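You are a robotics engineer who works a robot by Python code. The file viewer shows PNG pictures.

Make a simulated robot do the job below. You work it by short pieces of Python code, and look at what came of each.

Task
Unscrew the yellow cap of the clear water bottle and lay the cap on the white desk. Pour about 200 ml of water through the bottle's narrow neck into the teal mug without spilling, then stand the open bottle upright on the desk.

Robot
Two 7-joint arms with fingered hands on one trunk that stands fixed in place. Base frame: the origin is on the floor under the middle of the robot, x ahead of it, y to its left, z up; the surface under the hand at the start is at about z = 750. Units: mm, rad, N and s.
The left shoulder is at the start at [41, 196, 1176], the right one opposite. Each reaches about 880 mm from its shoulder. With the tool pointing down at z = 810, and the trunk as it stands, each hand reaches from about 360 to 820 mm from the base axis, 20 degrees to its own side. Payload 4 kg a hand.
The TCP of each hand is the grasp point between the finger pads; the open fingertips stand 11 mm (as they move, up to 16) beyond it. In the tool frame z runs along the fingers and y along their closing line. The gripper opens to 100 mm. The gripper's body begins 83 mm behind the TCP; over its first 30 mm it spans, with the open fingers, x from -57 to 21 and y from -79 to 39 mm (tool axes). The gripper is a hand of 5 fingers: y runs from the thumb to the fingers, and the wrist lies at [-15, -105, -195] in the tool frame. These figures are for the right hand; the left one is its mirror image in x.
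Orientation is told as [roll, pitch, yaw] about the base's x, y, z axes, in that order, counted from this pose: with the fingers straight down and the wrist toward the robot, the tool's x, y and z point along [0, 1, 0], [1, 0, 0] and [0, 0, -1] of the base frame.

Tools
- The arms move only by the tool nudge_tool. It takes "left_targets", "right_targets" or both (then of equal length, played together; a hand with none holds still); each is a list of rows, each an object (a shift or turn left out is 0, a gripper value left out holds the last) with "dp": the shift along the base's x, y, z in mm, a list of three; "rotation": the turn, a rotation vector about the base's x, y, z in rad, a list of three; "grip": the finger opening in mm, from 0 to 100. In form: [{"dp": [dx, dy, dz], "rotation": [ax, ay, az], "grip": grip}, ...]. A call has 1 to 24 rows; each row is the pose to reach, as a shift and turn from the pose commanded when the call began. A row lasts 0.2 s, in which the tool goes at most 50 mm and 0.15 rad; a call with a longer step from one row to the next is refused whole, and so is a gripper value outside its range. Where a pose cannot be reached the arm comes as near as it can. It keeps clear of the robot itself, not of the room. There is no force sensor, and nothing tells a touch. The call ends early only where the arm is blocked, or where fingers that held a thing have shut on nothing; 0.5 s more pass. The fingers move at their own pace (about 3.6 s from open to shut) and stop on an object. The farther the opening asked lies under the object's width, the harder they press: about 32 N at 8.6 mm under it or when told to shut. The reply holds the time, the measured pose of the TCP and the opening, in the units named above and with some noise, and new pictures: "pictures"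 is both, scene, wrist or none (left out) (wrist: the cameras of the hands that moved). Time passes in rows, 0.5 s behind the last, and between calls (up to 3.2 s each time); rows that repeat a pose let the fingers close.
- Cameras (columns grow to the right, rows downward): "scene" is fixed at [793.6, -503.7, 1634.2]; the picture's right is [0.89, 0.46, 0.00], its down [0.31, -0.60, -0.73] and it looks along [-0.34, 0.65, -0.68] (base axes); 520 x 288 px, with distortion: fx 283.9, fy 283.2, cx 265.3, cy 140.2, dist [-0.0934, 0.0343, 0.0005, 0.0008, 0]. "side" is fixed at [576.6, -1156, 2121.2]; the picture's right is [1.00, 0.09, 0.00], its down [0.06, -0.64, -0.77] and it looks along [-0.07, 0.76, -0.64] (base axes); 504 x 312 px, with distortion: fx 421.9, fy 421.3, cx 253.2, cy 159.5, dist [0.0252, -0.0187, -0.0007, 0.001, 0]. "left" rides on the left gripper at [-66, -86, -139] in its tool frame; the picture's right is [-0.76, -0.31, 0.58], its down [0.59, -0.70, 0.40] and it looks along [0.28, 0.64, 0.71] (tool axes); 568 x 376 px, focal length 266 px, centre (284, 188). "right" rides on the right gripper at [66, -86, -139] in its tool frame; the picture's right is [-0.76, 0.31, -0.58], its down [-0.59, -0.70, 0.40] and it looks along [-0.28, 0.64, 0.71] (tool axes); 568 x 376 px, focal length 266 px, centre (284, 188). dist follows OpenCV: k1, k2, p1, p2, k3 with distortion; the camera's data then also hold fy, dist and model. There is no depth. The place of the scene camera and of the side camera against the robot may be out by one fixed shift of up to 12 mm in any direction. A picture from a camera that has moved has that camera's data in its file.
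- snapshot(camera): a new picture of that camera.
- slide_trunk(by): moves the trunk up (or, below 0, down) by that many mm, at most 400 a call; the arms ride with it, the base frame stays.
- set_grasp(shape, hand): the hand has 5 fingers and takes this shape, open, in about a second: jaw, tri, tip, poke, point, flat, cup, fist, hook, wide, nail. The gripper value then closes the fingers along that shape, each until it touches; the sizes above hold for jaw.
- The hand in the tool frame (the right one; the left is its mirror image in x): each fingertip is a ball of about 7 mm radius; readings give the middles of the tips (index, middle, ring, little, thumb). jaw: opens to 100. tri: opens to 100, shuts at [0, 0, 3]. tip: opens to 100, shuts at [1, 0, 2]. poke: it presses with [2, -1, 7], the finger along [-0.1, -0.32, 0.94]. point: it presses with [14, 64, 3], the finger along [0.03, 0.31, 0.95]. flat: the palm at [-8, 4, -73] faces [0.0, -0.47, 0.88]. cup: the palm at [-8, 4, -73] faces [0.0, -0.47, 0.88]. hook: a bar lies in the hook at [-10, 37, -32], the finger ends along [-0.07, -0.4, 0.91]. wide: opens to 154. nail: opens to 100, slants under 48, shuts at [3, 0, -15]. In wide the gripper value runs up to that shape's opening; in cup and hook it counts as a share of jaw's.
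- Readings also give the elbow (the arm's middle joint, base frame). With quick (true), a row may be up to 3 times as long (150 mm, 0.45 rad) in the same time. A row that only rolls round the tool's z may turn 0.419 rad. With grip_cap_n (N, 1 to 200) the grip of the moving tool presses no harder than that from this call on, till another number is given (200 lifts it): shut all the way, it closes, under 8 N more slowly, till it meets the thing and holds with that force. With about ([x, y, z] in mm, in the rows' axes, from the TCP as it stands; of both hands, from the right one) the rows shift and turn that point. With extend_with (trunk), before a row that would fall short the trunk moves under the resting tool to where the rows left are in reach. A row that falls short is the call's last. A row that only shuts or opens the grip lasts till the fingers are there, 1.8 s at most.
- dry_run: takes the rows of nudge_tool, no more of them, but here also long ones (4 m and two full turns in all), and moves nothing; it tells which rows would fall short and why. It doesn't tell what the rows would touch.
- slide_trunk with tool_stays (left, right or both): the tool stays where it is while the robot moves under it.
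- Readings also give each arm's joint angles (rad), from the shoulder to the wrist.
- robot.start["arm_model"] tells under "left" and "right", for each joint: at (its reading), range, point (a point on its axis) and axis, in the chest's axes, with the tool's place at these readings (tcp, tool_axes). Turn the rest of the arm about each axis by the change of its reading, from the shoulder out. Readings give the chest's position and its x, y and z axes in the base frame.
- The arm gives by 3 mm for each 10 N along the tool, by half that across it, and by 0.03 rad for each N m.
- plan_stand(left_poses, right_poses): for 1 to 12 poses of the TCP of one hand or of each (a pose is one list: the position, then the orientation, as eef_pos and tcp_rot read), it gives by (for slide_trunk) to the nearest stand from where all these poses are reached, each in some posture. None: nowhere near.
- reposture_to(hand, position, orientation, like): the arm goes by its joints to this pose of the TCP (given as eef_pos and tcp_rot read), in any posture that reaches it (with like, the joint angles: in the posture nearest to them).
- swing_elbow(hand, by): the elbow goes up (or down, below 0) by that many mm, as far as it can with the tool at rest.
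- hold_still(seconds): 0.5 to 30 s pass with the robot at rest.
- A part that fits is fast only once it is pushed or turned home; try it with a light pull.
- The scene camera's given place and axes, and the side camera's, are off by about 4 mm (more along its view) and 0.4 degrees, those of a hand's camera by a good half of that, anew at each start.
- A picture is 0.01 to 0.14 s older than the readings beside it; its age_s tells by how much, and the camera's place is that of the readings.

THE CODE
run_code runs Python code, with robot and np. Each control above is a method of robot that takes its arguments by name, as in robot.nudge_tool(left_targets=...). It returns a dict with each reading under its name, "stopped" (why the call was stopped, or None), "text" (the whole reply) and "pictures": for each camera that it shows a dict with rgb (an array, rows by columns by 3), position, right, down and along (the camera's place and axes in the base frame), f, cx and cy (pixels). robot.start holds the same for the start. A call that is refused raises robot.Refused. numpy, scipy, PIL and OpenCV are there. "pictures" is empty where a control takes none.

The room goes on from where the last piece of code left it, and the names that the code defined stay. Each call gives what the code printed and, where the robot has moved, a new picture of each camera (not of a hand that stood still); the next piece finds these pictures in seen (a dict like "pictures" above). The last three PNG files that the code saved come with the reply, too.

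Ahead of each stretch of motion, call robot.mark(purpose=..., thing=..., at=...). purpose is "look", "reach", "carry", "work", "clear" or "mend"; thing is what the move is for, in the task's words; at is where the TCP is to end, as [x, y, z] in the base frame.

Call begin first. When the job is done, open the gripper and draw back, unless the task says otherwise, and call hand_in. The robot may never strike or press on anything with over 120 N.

Request:
begin()

```text
The code runs in /workdir/runs/start0.
time: 0.0
left_eef_pos: [358.3, 515.6, 1110.5]
left_tcp_rot: [0.0, 0.001, -0.002]
left_grip_width: 99.8
left_shape: jaw
left_fingertips: [[-6.0, 54.8, 0.4], [11.3, 56.7, 4.2], [28.6, 58.1, -0.5], [43.1, 52.9, -20.5], [0.5, -57.4, 3.3]]
left_joint angles: [-0.272, 1.223, 1.087, 1.969, 1.424, -1.705, 0.087]
left_elbow: [25.0, 528.4, 1083.5]
right_eef_pos: [478.8, 88.0, 1183.6]
right_tcp_rot: [0.0, 0.002, -0.004]
right_grip_width: 99.8
right_shape: jaw
right_fingertips: [[5.9, 55.3, 0.0], [-11.7, 56.7, 4.2], [-27.9, 57.2, -0.1], [-43.2, 53.6, -20.7], [-0.2, -57.8, 3.2]]
right_joint angles: [1.984, 0.199, -1.339, 1.737, -1.841, 1.78, -1.665]
right_elbow: [362.4, -231.7, 1298.7]
trunk travel left (down, up): [-374.0, 372.0]
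chest position: [21.5, -0.3, 1178.1]
chest axes: [[0.9974, -0.0001, -0.0718], [0.0001, 1.0, -0.0002], [0.0718, 0.0002, 0.9974]]
at 0 s; pictures: scene, right, left, side
```

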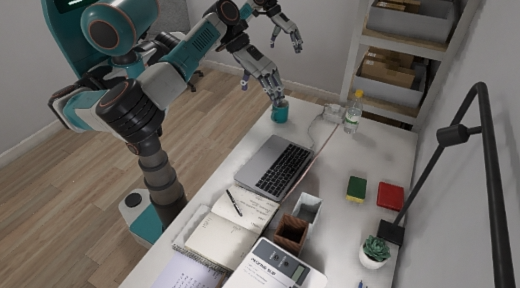

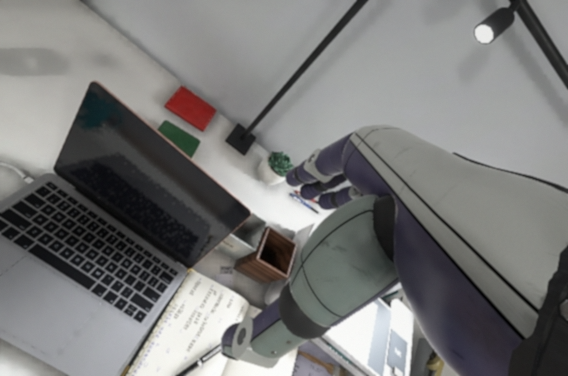

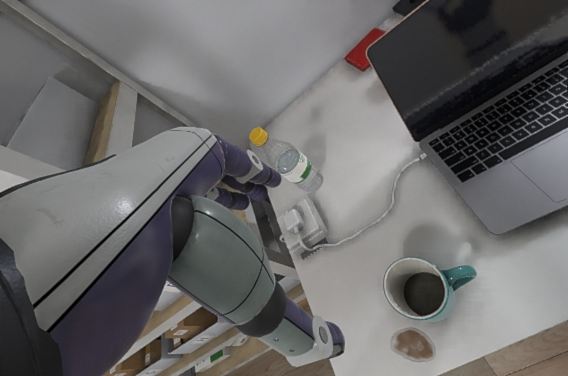

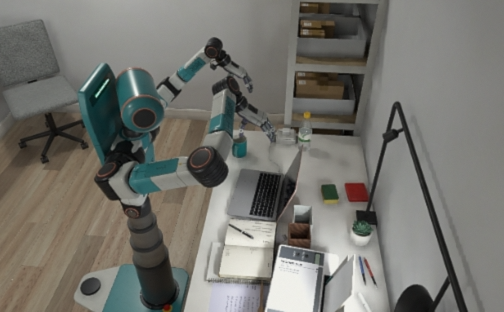

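```python
import json
from PIL import Image
s=robot.start
print(s.keys())
print(json.dumps(s['arm_model'],default=lambda o:np.array(o).tolist()))
for k,p in s['pictures'].items():
    print(k,{a:b for a,b in p.items() if a!='rgb'})
def crop(p,box,sc,name):
    im=Image.fromarray(np.array(p['rgb'],dtype=np.uint8)).crop(box)
    im=im.resize((im.width*sc,im.height*sc),Image.BICUBIC); im.save(name)
P=s['pictures']
crop(P['scene'],(230,60,430,200),6,'a.png')
crop(P['side'],(210,90,390,220),7,'b.png')
crop(P['left'],(220,100,520,376),4,'c.png')
```

```text
dict_keys(['stopped', 'text', 'time', 'left_eef_pos', 'left_tcp_rot', 'left_grip_width', 'left_shape', 'left_fingertips', 'left_joint angles', 'left_elbow', 'right_eef_pos', 'right_tcp_rot', 'right_grip_width', 'right_shape', 'right_fingertips', 'right_joint angles', 'right_elbow', 'trunk travel left (down, up)', 'chest position', 'chest axes', 'pictures', 'arm_model'])
{"left": {"at": [-0.27297, 1.22348, 1.08734, 1.96856, 1.42367, -1.70588, 0.08639], "range": [[-1.15192, 2.96706], [-0.40143, 2.56563], [-2.56563, 2.56563], [0.03491, 2.51327], [-2.86234, 2.86234], [-2.00713, 2.00713], [-3.00197, 3.00197]], "point": [[19.6, 125.0, 0.3], [19.5, 196.0, 0.3], [10.1, 292.8, -33.4], [8.5, 527.9, -91.6], [80.3, 549.0, -16.7], [221.4, 530.4, 145.1], [257.5, 530.3, 103.6]], "axis": [[0.0, -1.0, -0.0002], [0.9631, 0.0001, -0.2693], [0.0917, -0.9403, 0.3276], [0.735, -0.1581, -0.6594], [-0.6549, 0.0865, -0.7507], [-0.0661, -0.9962, -0.0572], [-0.6577, 0.0004, 0.7533]], "slides": [false, false, false, false, false, false, false], "tcp": [340.3, 515.3, -41.8], "tool_axes": [[0.0011, 1.0, 0.0004], [0.9974, -0.0011, 0.0719], [0.0719, 0.0003, -0.9974]]}, "right": {"at": [1.98426, 0.19897, -1.33937, 1.7359, -1.84185, 1.78076, -1.66504], "range":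 [[-1.15192, 2.96706], [-0.40143, 2.56563], [-2.56563, 2.56563], [0.03491, 2.51327], [-2.86234, 2.86234], [-2.00713, 2.00713], [-3.00197, 3.00197]], "point": [[19.6, -125.4, 0.2], [19.6, -196.4, 0.2], [112.0, -216.8, 40.8], [330.1, -235.3, 144.2], [350.9, -137.7, 179.7], [337.0, 72.0, 226.9], [373.1, 71.9, 185.4]], "axis": [[0.0, -1.0, -0.0002], [0.402, 0.0002, -0.9156], [0.8975, -0.1978, 0.3941], [-0.4329, -0.2251, 0.8729], [-0.0647, 0.9736, 0.219], [-0.7504, 0.0972, -0.6538], [0.6569, -0.0008, -0.754]], "slides": [false, false, false, false, false, false, false], "tcp": [455.8, 86.9, 39.9], "tool_axes": [[0.0029, 1.0, 0.0014], [0.9975, -0.003, 0.0708], [0.0708, 0.0012, -0.9975]]}}
scene {'position': array([ 793.6, -503.7, 1634.2]), 'right': array([0.8891, 0.4577, 0.    ]), 'down': array([ 0.3114, -0.6049, -0.7328]), 'along': array([-0.3354,  0.6516, -0.6804]), 'f': 283.9, 'cx': 265.3, 'cy': 140.2, 'fy': 283.2, 'dist': array([-0.0934,  0.0343,  0.0005,  0.0008,  0.    ]), 'model': 'radial', 'age_s': 0.032}
right {'position': array([ 393.8,  153.1, 1322.4]), 'right': array([ 0.3054, -0.7591,  0.5749]), 'down': array([-0.7048, -0.5862, -0.3996]), 'along': array([ 0.6403, -0.2832, -0.7141]), 'f': 266.5, 'cx': 284.0, 'cy': 188.0, 'age_s': 0.048}
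left {'position': array([ 272.9,  448.9, 1247.3]), 'right': array([-0.3075, -0.7563, -0.5775]), 'down': array([-0.7022,  0.5899, -0.3985]), 'along': array([ 0.642 ,  0.2831, -0.7125]), 'f': 266.5, 'cx': 284.0, 'cy': 188.0, 'age_s': 0.024}
side {'position': array([  576.6, -1156. ,  2121.2]), 'right': array([0.9956, 0.0941, 0.    ]), 'down': array([ 0.0605, -0.64  , -0.766 ]), 'along': array([-0.072 ,  0.7626, -0.6429]), 'f': 421.9, 'cx': 253.2, 'cy': 159.5, 'fy': 421.3, 'dist': array([ 0.0252, -0.0187, -0.0007,  0.001 ,  0.    ]), 'model': 'radial', 'age_s': 0.026}
at 0 s; pictures: a.png, b.png, c.png
```

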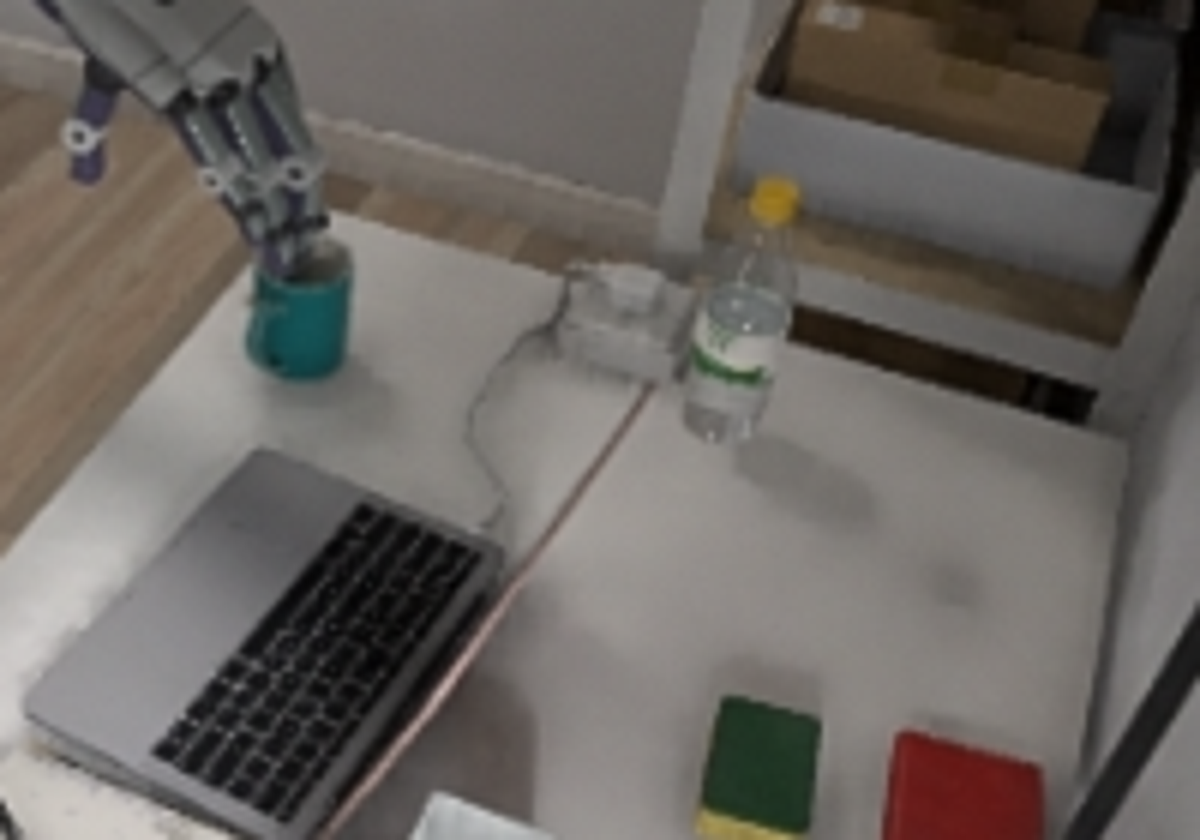

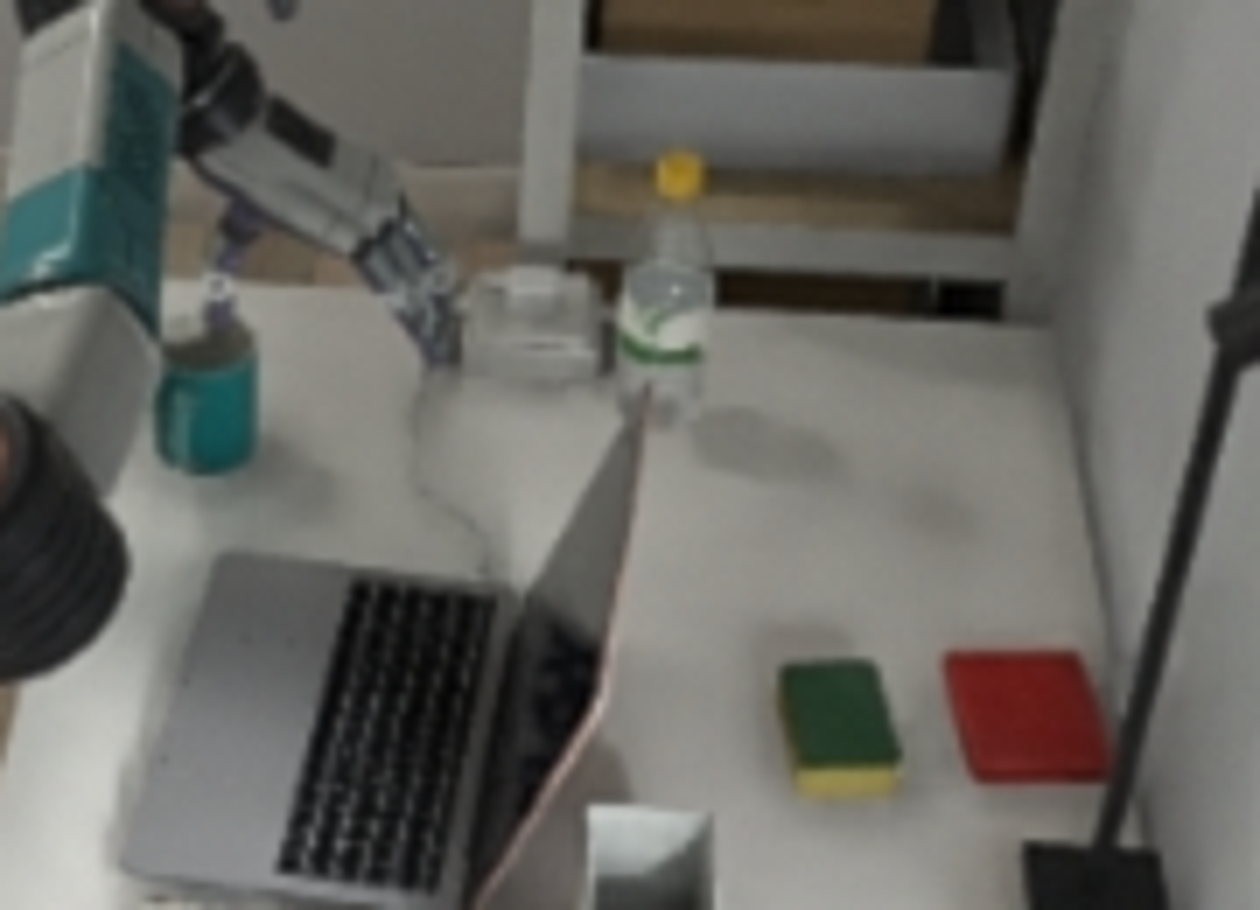

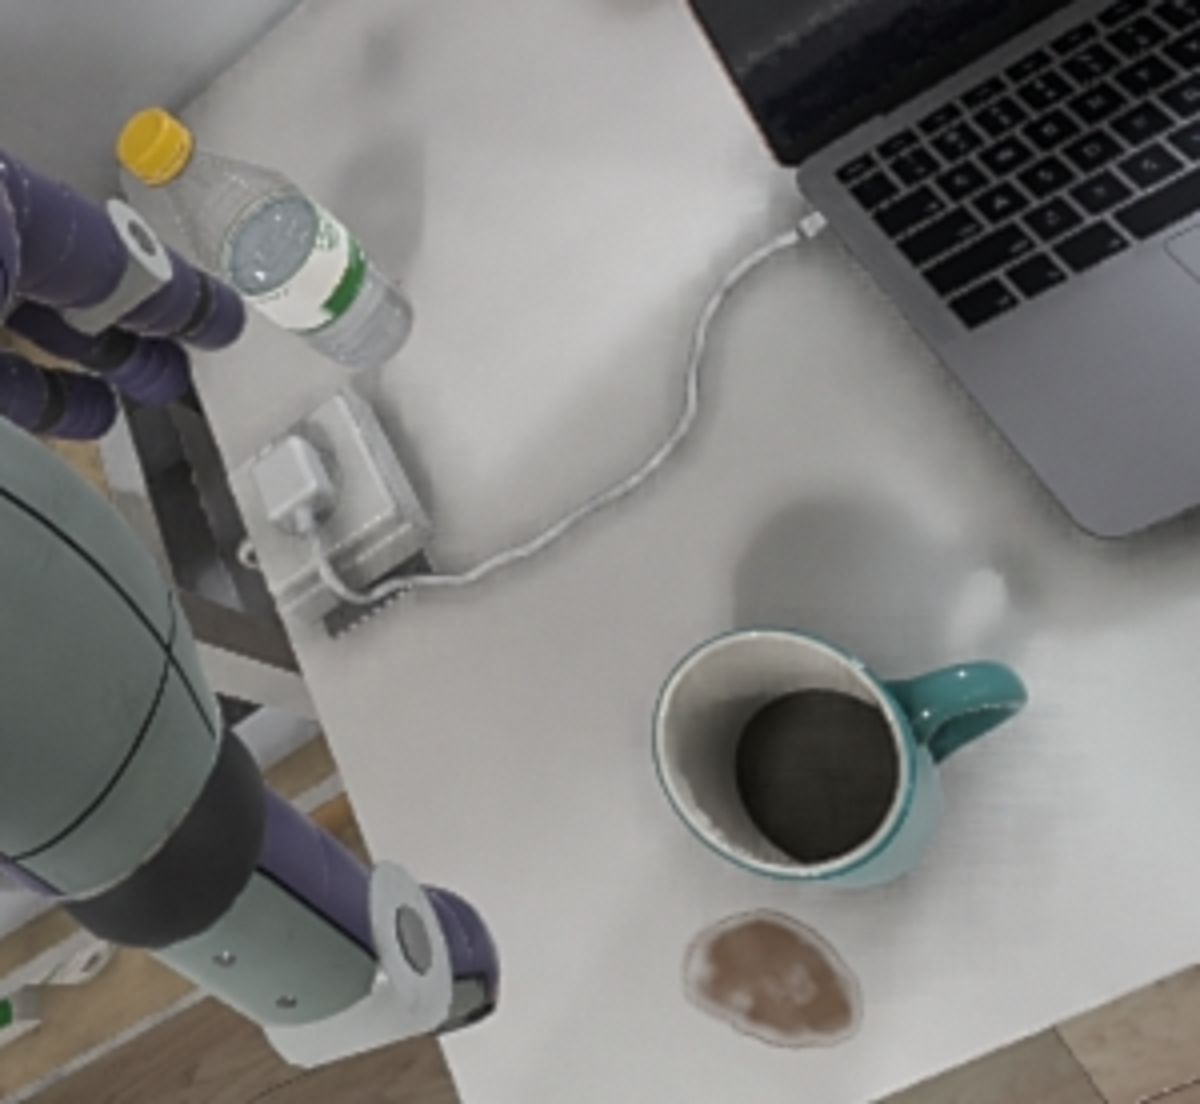

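```python
import cv2
from scipy.spatial.transform import Rotation as Rot
np.set_printoptions(precision=3,suppress=True,linewidth=160)
def KD(p):
    K=np.array([[p['f'],0,p['cx']],[0,p.get('fy',p['f']),p['cy']],[0,0,1.]])
    return K,np.array(p.get('dist',np.zeros(5)),float)
def ray(p,u,v):
    K,D=KD(p)
    x,y=cv2.undistortPoints(np.array([[[u,v]]],float),K,D)[0,0]
    d=x*p['right']+y*p['down']+p['along']
    return np.array(p['position'],float),d/np.linalg.norm(d)
def proj(p,X):
    X=np.atleast_2d(np.array(X,float)); K,D=KD(p)
    Rm=np.array([p['right'],p['down'],p['along']])
    c=(X-p['position'])@Rm.T
    return cv2.projectPoints(c.reshape(-1,1,3),np.zeros(3),np.zeros(3),K,D)[0].reshape(-1,2)
def onz(p,u,v,z):
    o,d=ray(p,u,v); return o+d*(z-o[2])/d[2]
def tri(*rs):
    A=np.zeros((3,3));b=np.zeros(3)
    for o,d in rs:
        M=np.eye(3)-np.outer(d,d);A+=M;b+=M@o
    X=np.linalg.solve(A,b)
    return X,[round(float(np.linalg.norm(np.cross(X-o,d))),1) for o,d in rs]
def avg(cam,n=8):
    ims=[]
    for i in range(n):
        r=robot.snapshot(camera=cam); p=r['pictures'][cam]; ims.append(np.array(p['rgb'],float))
    p=dict(p); p['rgb']=np.clip(np.mean(ims,0),0,255).astype(np.uint8); return p
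A0={c:avg(c) for c in ['scene','side','left','right']}
sc=lambda x,y:ray(P['scene'],230+x/6-.5,60+y/6-.5)
sd=lambda x,y:ray(P['side'],210+x/7-.5,90+y/7-.5)
lf=lambda x,y:ray(P['left'],220+x/4-.5,100+y/4-.5)
print('cap',tri(sc(775,200),sd(680,175),lf(155,146)))
print('bottle bottom',tri(sc(720,418),sd(660,400),lf(368,325)))
print('laptop corner FL',tri(sc(258,447),sd(218,550),lf(1105,545)))
print('laptop hinge L',tri(sc(503,545),sd(522,588),lf(795,178)))
print('charger top',tri(sc(637,275),sd(538,276),lf(285,470)))
print('mug rim',tri(sc(305,262),sd(205,342),lf(785,752)))
for k in A0: print(k,A0[k]['position'],A0[k]['along'])
crop(A0['left'],(235,115,345,205),11,'a.png')
crop(A0['scene'],(310,80,380,145),14,'b.png')
crop(A0['side'],(265,100,335,165),14,'c.png')
print(robot.snapshot(camera='left')['text'])
```

```text
cap (array([677.276, 573.397, 966.581]), [8.4, 4.0, 8.7])
bottle bottom (array([678.213, 573.665, 766.301]), [7.0, 4.1, 7.3])
laptop corner FL (array([375.914, 369.63 , 775.734]), [4.6, 4.4, 1.2])
laptop hinge L (array([581.115, 352.28 , 774.684]), [3.8, 1.3, 4.2])
charger top (array([581.764, 632.657, 831.725]), [7.3, 2.5, 8.1])
mug rim (array([352.186, 495.118, 859.484]), [5.7, 3.2, 3.2])
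scene [ 793.6 -503.7 1634.2] [-0.335  0.652 -0.68 ]
side [  576.6 -1156.   2121.2] [-0.072  0.763 -0.643]
left [ 272.9  448.9 1247.3] [ 0.642  0.283 -0.713]
right [ 393.8  153.1 1322.4] [ 0.64  -0.283 -0.714]
taken
at 0 s; pictures: a.png, b.png, c.png
```

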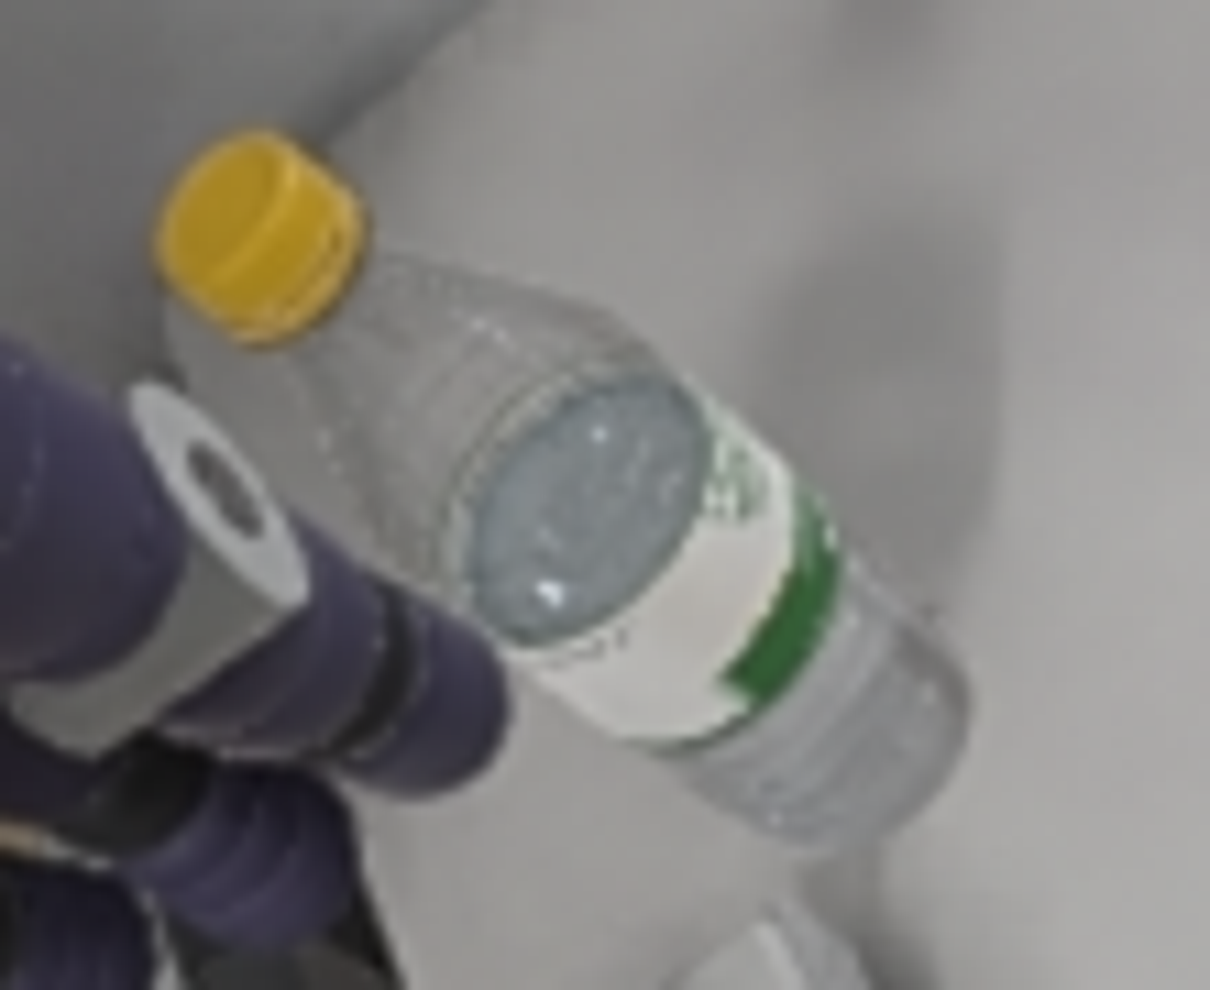

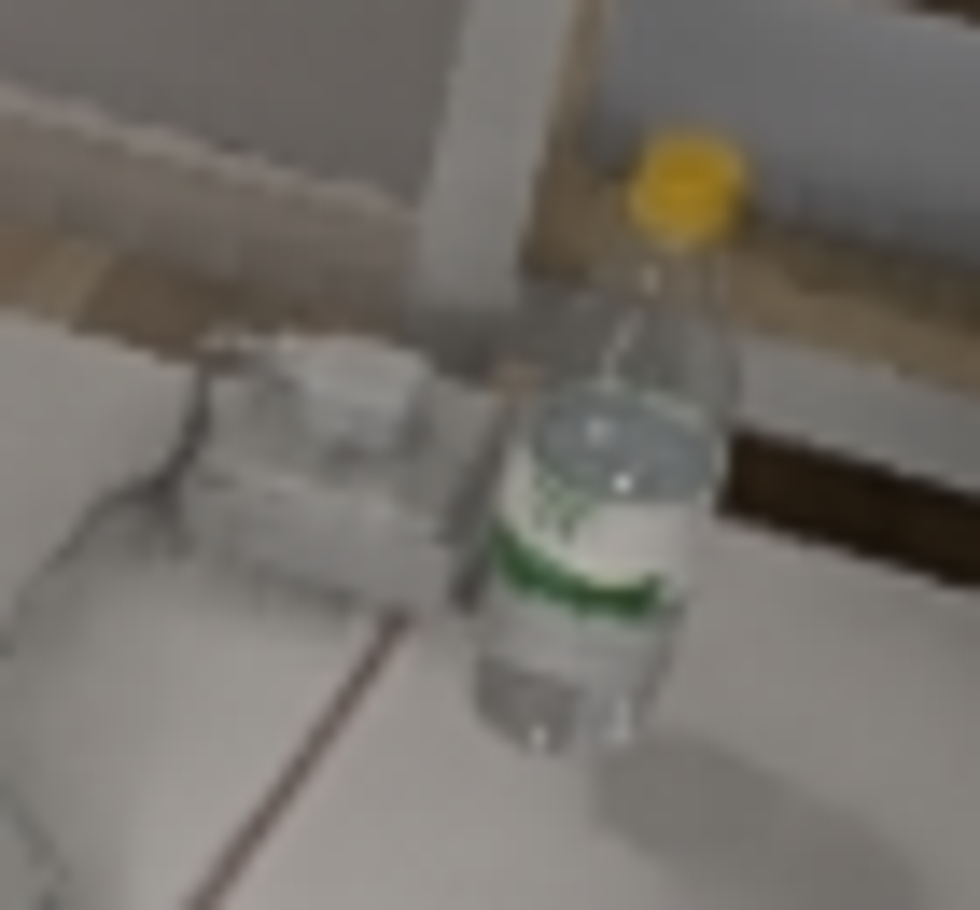

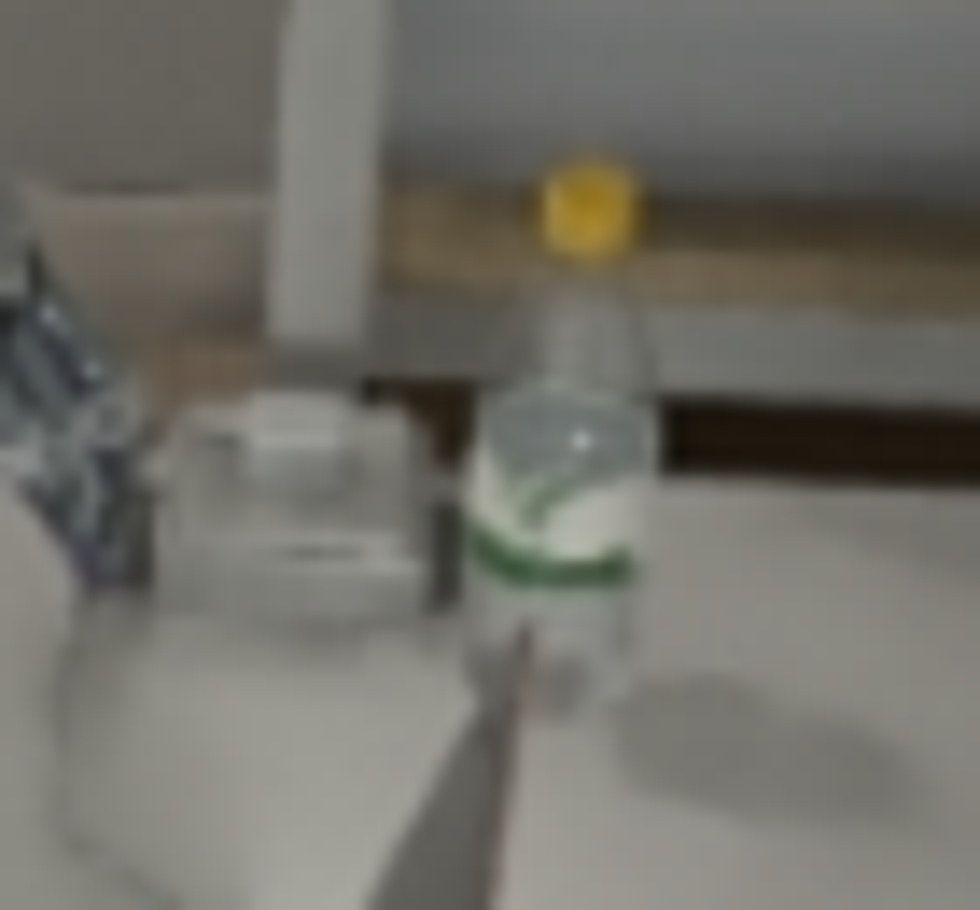

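```python
crop(A0['left'],(280,0,568,260),4,'a.png')
crop(A0['right'],(0,40,300,376),4,'b.png')
crop(A0['side'],(150,0,400,240),5,'c.png')
```

```text
at 0 s; pictures: a.png, b.png, c.png
```

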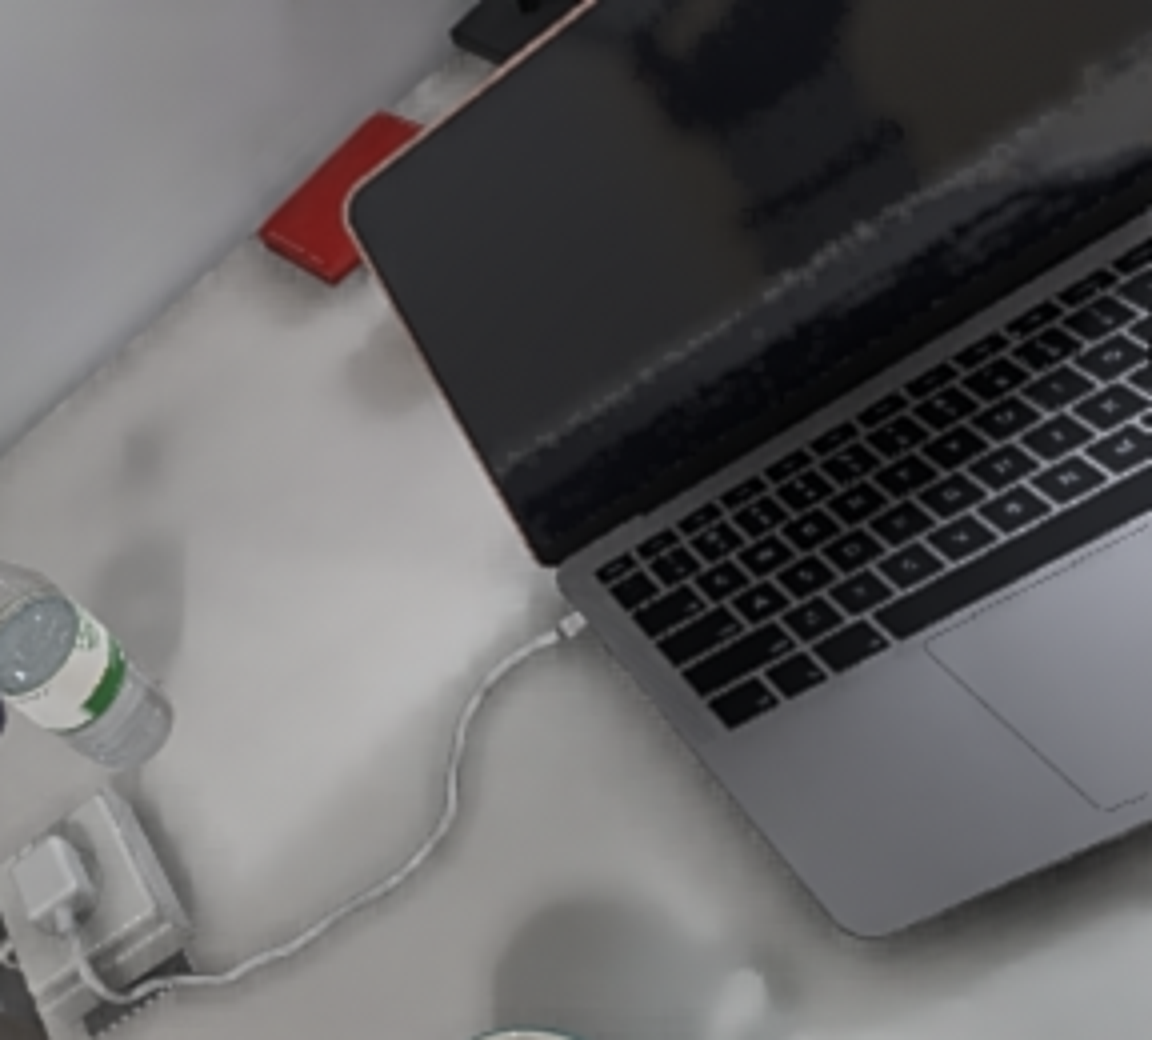

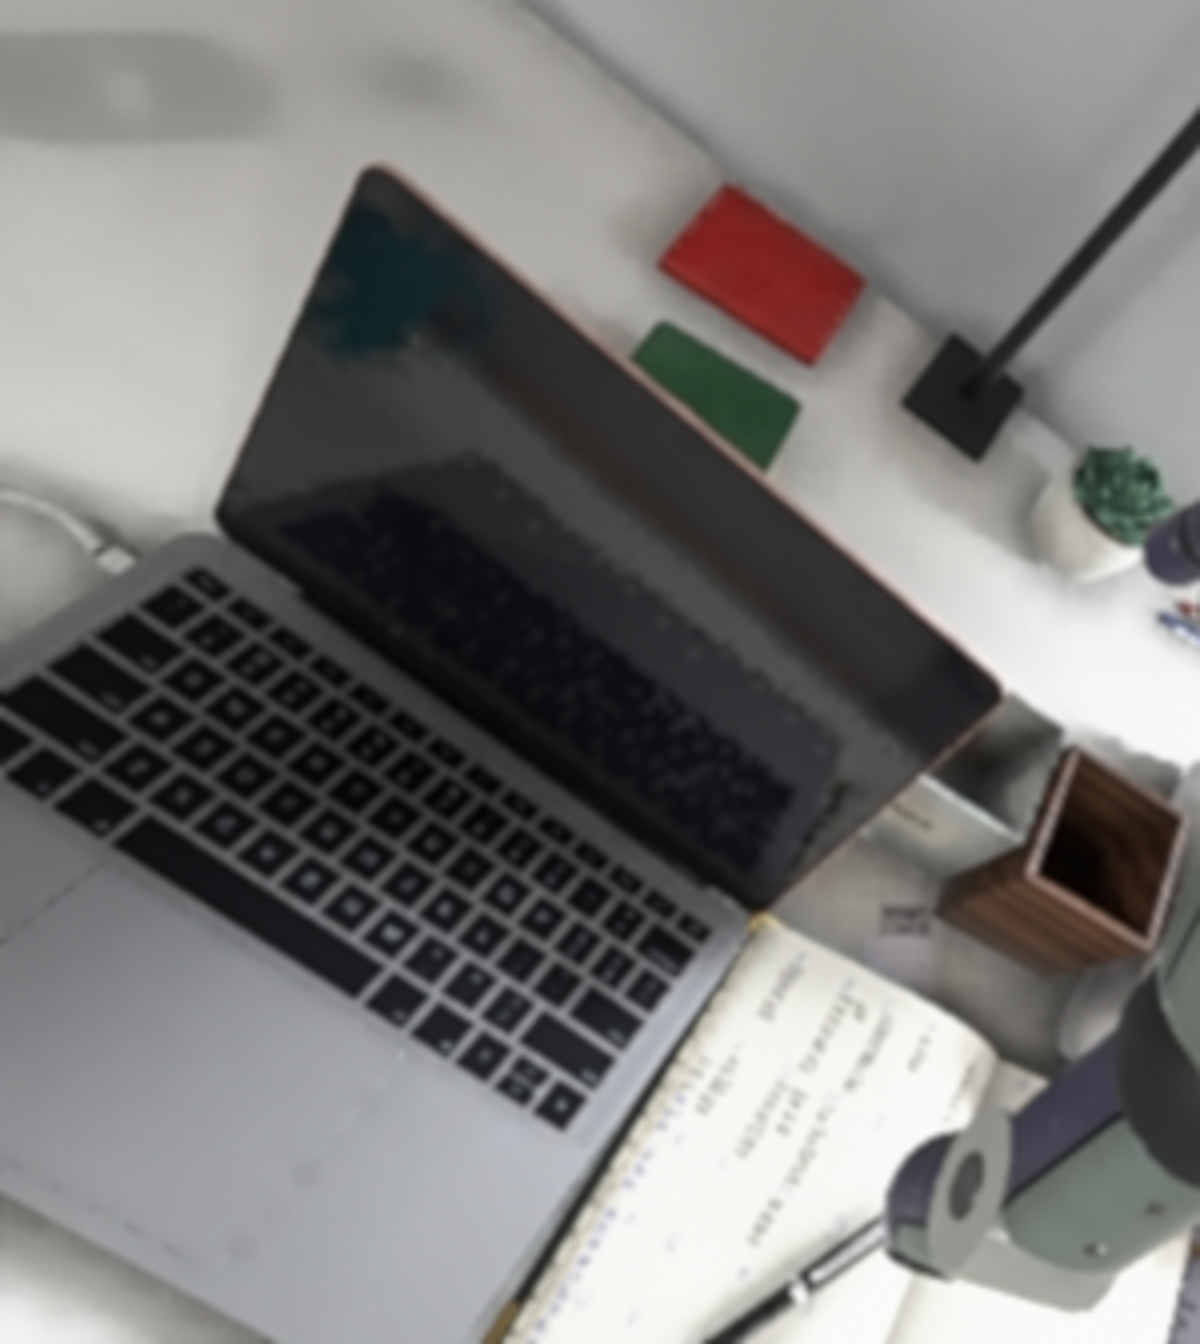

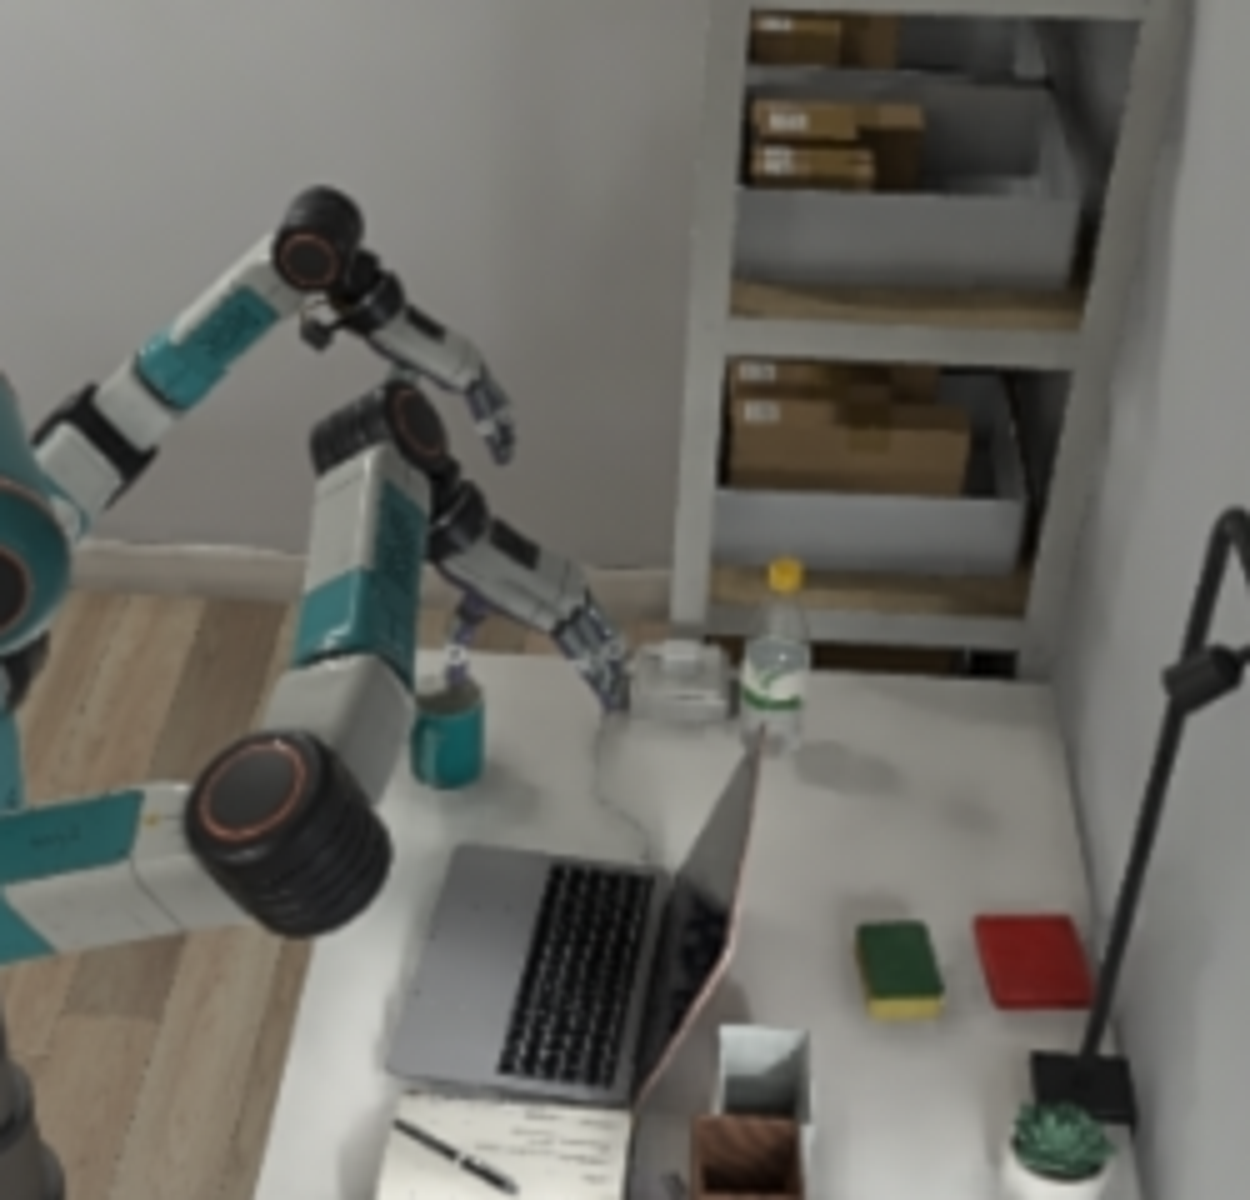

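```python
crop(A0['scene'],(200,0,440,240),5,'a2.png')
crop(A0['left'],(365,235,495,376),8,'b2.png')
crop(A0['left'],(0,0,568,376),2,'c2.png')
```

```text
at 0 s; pictures: a2.png, b2.png, c2.png
```

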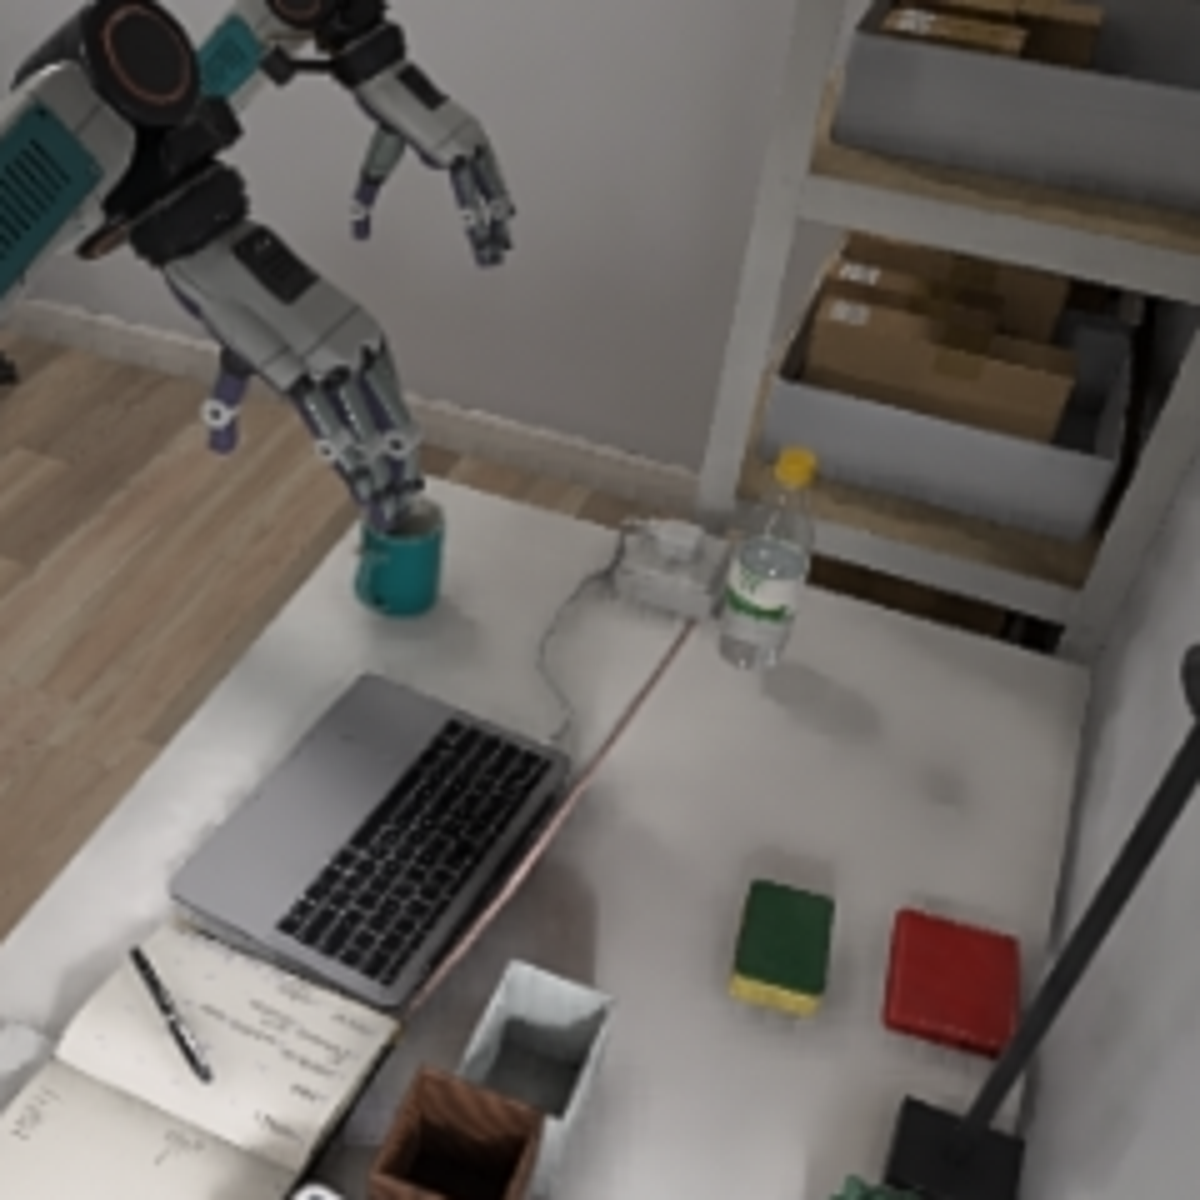

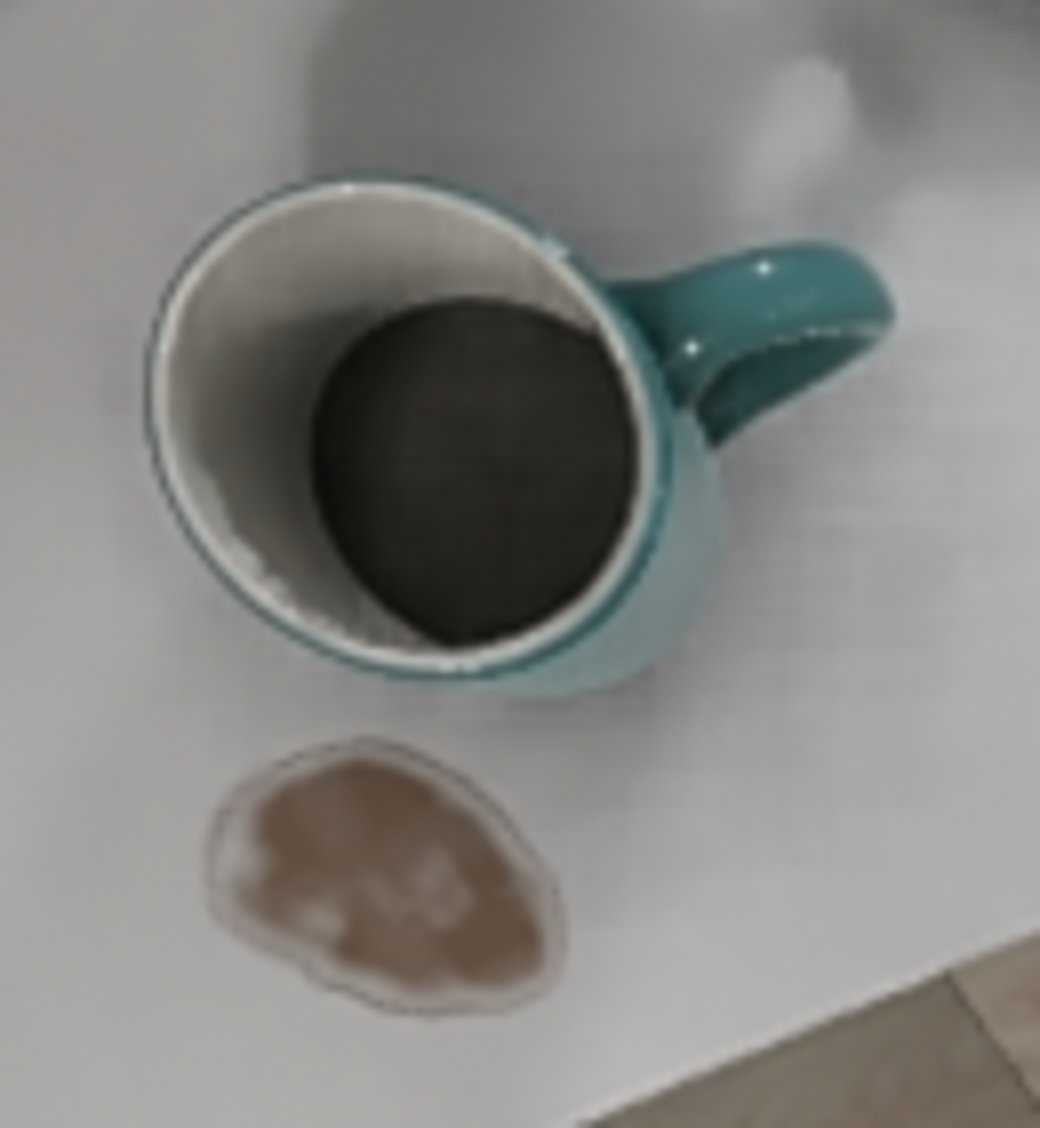

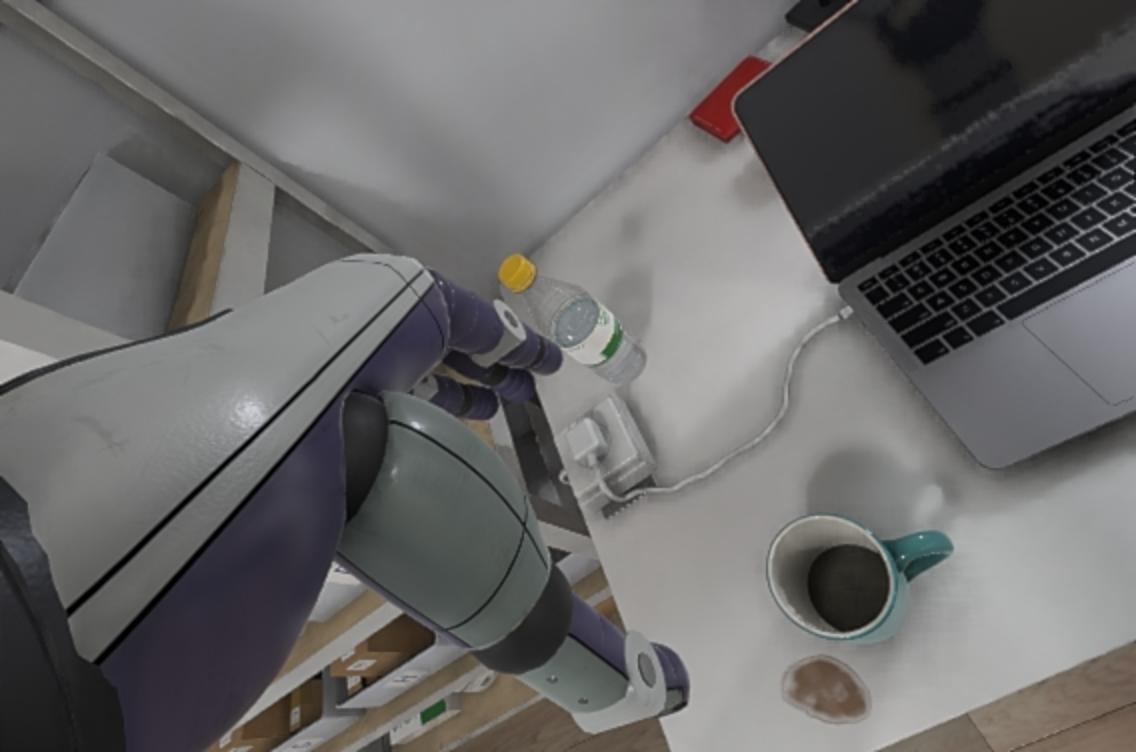

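```python
from scipy.optimize import least_squares
def cv(o,s): return lambda x,y:(o[0]+x/s-.5,o[1]+y/s-.5)
L=cv((280,0),4);Rr=cv((0,40),4);SD=cv((150,0),5);SC=cv((200,0),5)
def ycent(p,box):
    im=p['rgb'].astype(float); w=np.clip((im[...,0]+im[...,1])/2-im[...,2]-45,0,40)
    m=np.zeros_like(w); m[box[1]:box[3],box[0]:box[2]]=1; w*=m
    v,u=np.mgrid[:w.shape[0],:w.shape[1]]; return (w*u).sum()/w.sum(),(w*v).sum()/w.sum()
obs={
'esc':dict(left=L(596,575),right=Rr(199,566),side=SD(656,874),scene=SC(553,762)),
'fn':dict(left=L(728,730),side=SD(554,862),scene=SC(452,718)),
'kfr':dict(right=Rr(564,1131),side=SD(498,1075),scene=SC(277,928)),
'kbr':dict(right=Rr(713,928),side=SD(613,1089),scene=SC(388,988)),
'scrL':dict(left=L(347,202),right=Rr(374,164),side=SD(765,725),scene=SC(695,620)),
'scrR':dict(right=Rr(1003,692),side=SD(730,962)),
'red++':dict(left=L(261,231),right=Rr(730,184),side=SD(1071,916),scene=SC(1019,937)),
'red-+':dict(left=L(331,277),right=Rr(660,260),side=SD(975,916),scene=SC(899,909)),
'red+-':dict(left=L(381,112),right=Rr(866,283)),
'red--':dict(right=Rr(814,360),side=SD(995,1000),scene=SC(886,1018)),
'usb':dict(left=L(571,627),right=Rr(114,558)),
'space':dict(left=L(898,638),right=Rr(115,845)),
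'sp++':dict(right=Rr(665,320),side=SD(926,922),scene=SC(834,897)),
'sp+-':dict(right=Rr(802,404),side=SD(943,993),scene=SC(821,995)),
'cap':dict(left=ycent(A0['left'],(245,122,273,150)),side=ycent(A0['side'],(302,110,312,120)),scene=ycent(A0['scene'],(353,87,365,99))),
}
cams=['scene','side','left','right']
known=[('scene',SC(222,440),[478.8-57.8,88-.2+.2,1183.6-3.2]),('side',SD(457,678),[478.8-57.8,88,1183.6-3.2]),('scene',SC(361,230),[358.3-57.4,516.1,1110.5-3.3])]
def adj(p,d,w):
    q=dict(p); R_=Rot.from_rotvec(w).as_matrix()
    q['position']=p['position']+d
    for k in('right','down','along'): q[k]=R_@p[k]
    return q
names=list(obs)
X0=[tri(*[ray(A0[c],*uv) for c,uv in obs[n].items()])[0] for n in names]
def mk(x):
    return {c:adj(A0[c],x[6*i:6*i+3]+(x[24:27] if i<2 else 0),x[6*i+3:6*i+6]) for i,c in enumerate(cams)}
def res(x):
    C=mk(x);r=[]
    for i in range(4):
        r+=list(x[6*i:6*i+3]/(4 if i<2 else 2)); r+=list(x[6*i+3:6*i+6]/(.006 if i<2 else .004))
    r+=list(x[24:27]/6)
    for j,n in enumerate(names):
        for c,uv in obs[n].items(): r+=list((proj(C[c],x[27+3*j:30+3*j])[0]-uv)/.5)
    for c,uv,X in known: r+=list((proj(C[c],X)[0]-uv)/.8)
    return np.array(r)
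o=least_squares(res,np.r_[np.zeros(27),np.ravel(X0)],loss='soft_l1',x_scale='jac')
xb=o.x;C0=mk(xb);print(xb[:24].reshape(4,6),xb[24:27],o.cost)
for j,n in enumerate(names): print(n,xb[27+3*j:30+3*j])
# mug rim
M=cv((365,235),8)
rim=[M(*a) for a in [(143,400),(180,275),(260,195),(370,172),(470,192),(555,240),(640,335),(672,450),(650,550),(570,640),(440,682),(310,652),(200,560)]]
def circ(pts):
    A=np.c_[2*pts[:,:2],np.ones(len(pts))];b=(pts[:,:2]**2).sum(1);c=np.linalg.lstsq(A,b,rcond=None)[0];r=np.sqrt(c[2]+c[0]**2+c[1]**2)
    return c[:2],r,np.std(np.linalg.norm(pts[:,:2]-c[:2],axis=1))
for z in(840,850,860): print(z,circ(np.array([onz(C0['left'],*a,z) for a in rim])))
print('desk corner',tri(ray(C0['side'],*SD(1050,683)),ray(C0['scene'],*SC(1087,668))),onz(C0['side'],*SD(1050,683),750))
print('desk edge',onz(C0['left'],334,375,750),onz(C0['left'],290,250,750),onz(C0['left'],440,374,750),onz(C0['left'],567,320,750))
print('shelf post',tri(ray(C0['side'],*SD(727,358)),ray(C0['scene'],*SC(800,218))),tri(ray(C0['side'],*SD(1072,372)),ray(C0['scene'],*SC(1195,305))),tri(ray(C0['side'],*SD(708,603)),ray(C0['scene'],*SC(738,500))))
```

```text
[[-0.641  1.783 -5.064 -0.005  0.001  0.001]
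 [ 1.379 -0.455  1.411 -0.004 -0.001 -0.003]
 [-0.039  0.633  0.227  0.001 -0.004  0.   ]
 [ 1.055 -0.806 -0.514  0.     0.    -0.003]] [ 1.557  2.951 -5.537] 11.385974017516908
esc [574.26  336.263 765.86 ]
fn [475.823 346.45  766.009]
kfr [449.865  75.016 762.463]
kbr [550.072  66.014 762.817]
scrL [663.738 340.462 955.548]
scrR [638.351  42.277 947.579]
red++ [960.612 317.026 766.427]
red-+ [872.4   310.021 764.244]
red+- [968.51  211.912 766.571]
red-- [883.968 204.027 763.339]
usb [560.572 359.795 762.734]
space [470.284 278.967 764.736]
sp++ [822.593 278.847 782.966]
sp+- [835.233 190.911 779.505]
cap [682.996 571.971 957.   ]
840 (array([358.362, 498.161]), np.float64(40.404404633122105), np.float64(0.3568924496733608))
850 (array([356.264, 496.968]), np.float64(39.41295003786408), np.float64(0.3481349228033542))
860 (array([354.166, 495.775]), np.float64(38.421495442610464), np.float64(0.3393773959333513))
desk corner (array([973.734, 661.987, 778.397]), [0.6, 0.6]) [982.3   701.486 750.   ]
desk edge [316.282 701.272 750.   ] [562.511 696.09  750.   ] [264.36  544.471 750.   ] [264.36  375.654 750.   ]
shelf post (array([ 615.032,  751.129, 1094.377]), [1.3, 1.3]) (array([ 942.626,  712.207, 1113.043]), [2.8, 2.8]) (array([613.344, 777.047, 776.444]), [1.7, 1.7])
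at 0 s; pictures: none, as the robot has not moved
```

```python
from PIL import ImageDraw
def rectify(p,c,axis=(0,0,1),w=50,h0=-25,h1=235,s=4,circles=()):
    c=np.array(c,float);a=np.array(axis,float)
    e=np.cross(c-p['position'],a);e/=np.linalg.norm(e);n=np.cross(a,e)
    U,H=np.meshgrid(np.arange(-w,w,1/s),np.arange(h1,h0,-1/s))
    X=c+U[...,None]*e+H[...,None]*a
    uv=proj(p,X.reshape(-1,3)).reshape(*U.shape,2).astype(np.float32)
    im=Image.fromarray(cv2.remap(np.array(p['rgb'],np.uint8),uv[...,0],uv[...,1],cv2.INTER_CUBIC))
    d=ImageDraw.Draw(im)
    for h in range(int(np.ceil(h0/10))*10,int(h1),10):
        d.line([(0,(h1-h)*s),(12,(h1-h)*s)],fill=(255,0,0)); d.text((14,(h1-h)*s-5),str(h),fill=(255,255,0))
        for u in range(-40,41,10): d.ellipse([(w+u)*s-1,(h1-h)*s-1,(w+u)*s+1,(h1-h)*s+1],fill=(255,0,0))
    for h,r in circles:
        for t in np.linspace(0,2*np.pi,40):
            Q=c+a*h+r*(np.cos(t)*e+np.sin(t)*n); D=Q-p['position']; Q=p['position']+D*((c-p['position'])@n)/(D@n)
            x,y=((Q-c)@e+w)*s,(h1-(Q-c)@a)*s; d.ellipse([x-1,y-1,x+1,y+1],fill=(0,255,255))
    return im
def hcat(ims,name):
    W=sum(i.width for i in ims);H=max(i.height for i in ims);o=Image.new('RGB',(W,H));x=0
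    for i in ims:o.paste(i,(x,0));x+=i.width
    o.save(name)
B0=np.array([683,572,750.])
hcat([rectify(C0[c],B0,circles=[(0,28),(117,31),(215,15),(198,16)]) for c in('left','scene','side')],'a.png')
hcat([rectify(C0[c],[357,497.5,750],w=70,h0=-50,h1=150,circles=[(0,36),(96,40)]) for c in('scene','side')],'b.png')
```

```text
at 0 s; pictures: a.png, b.png
```

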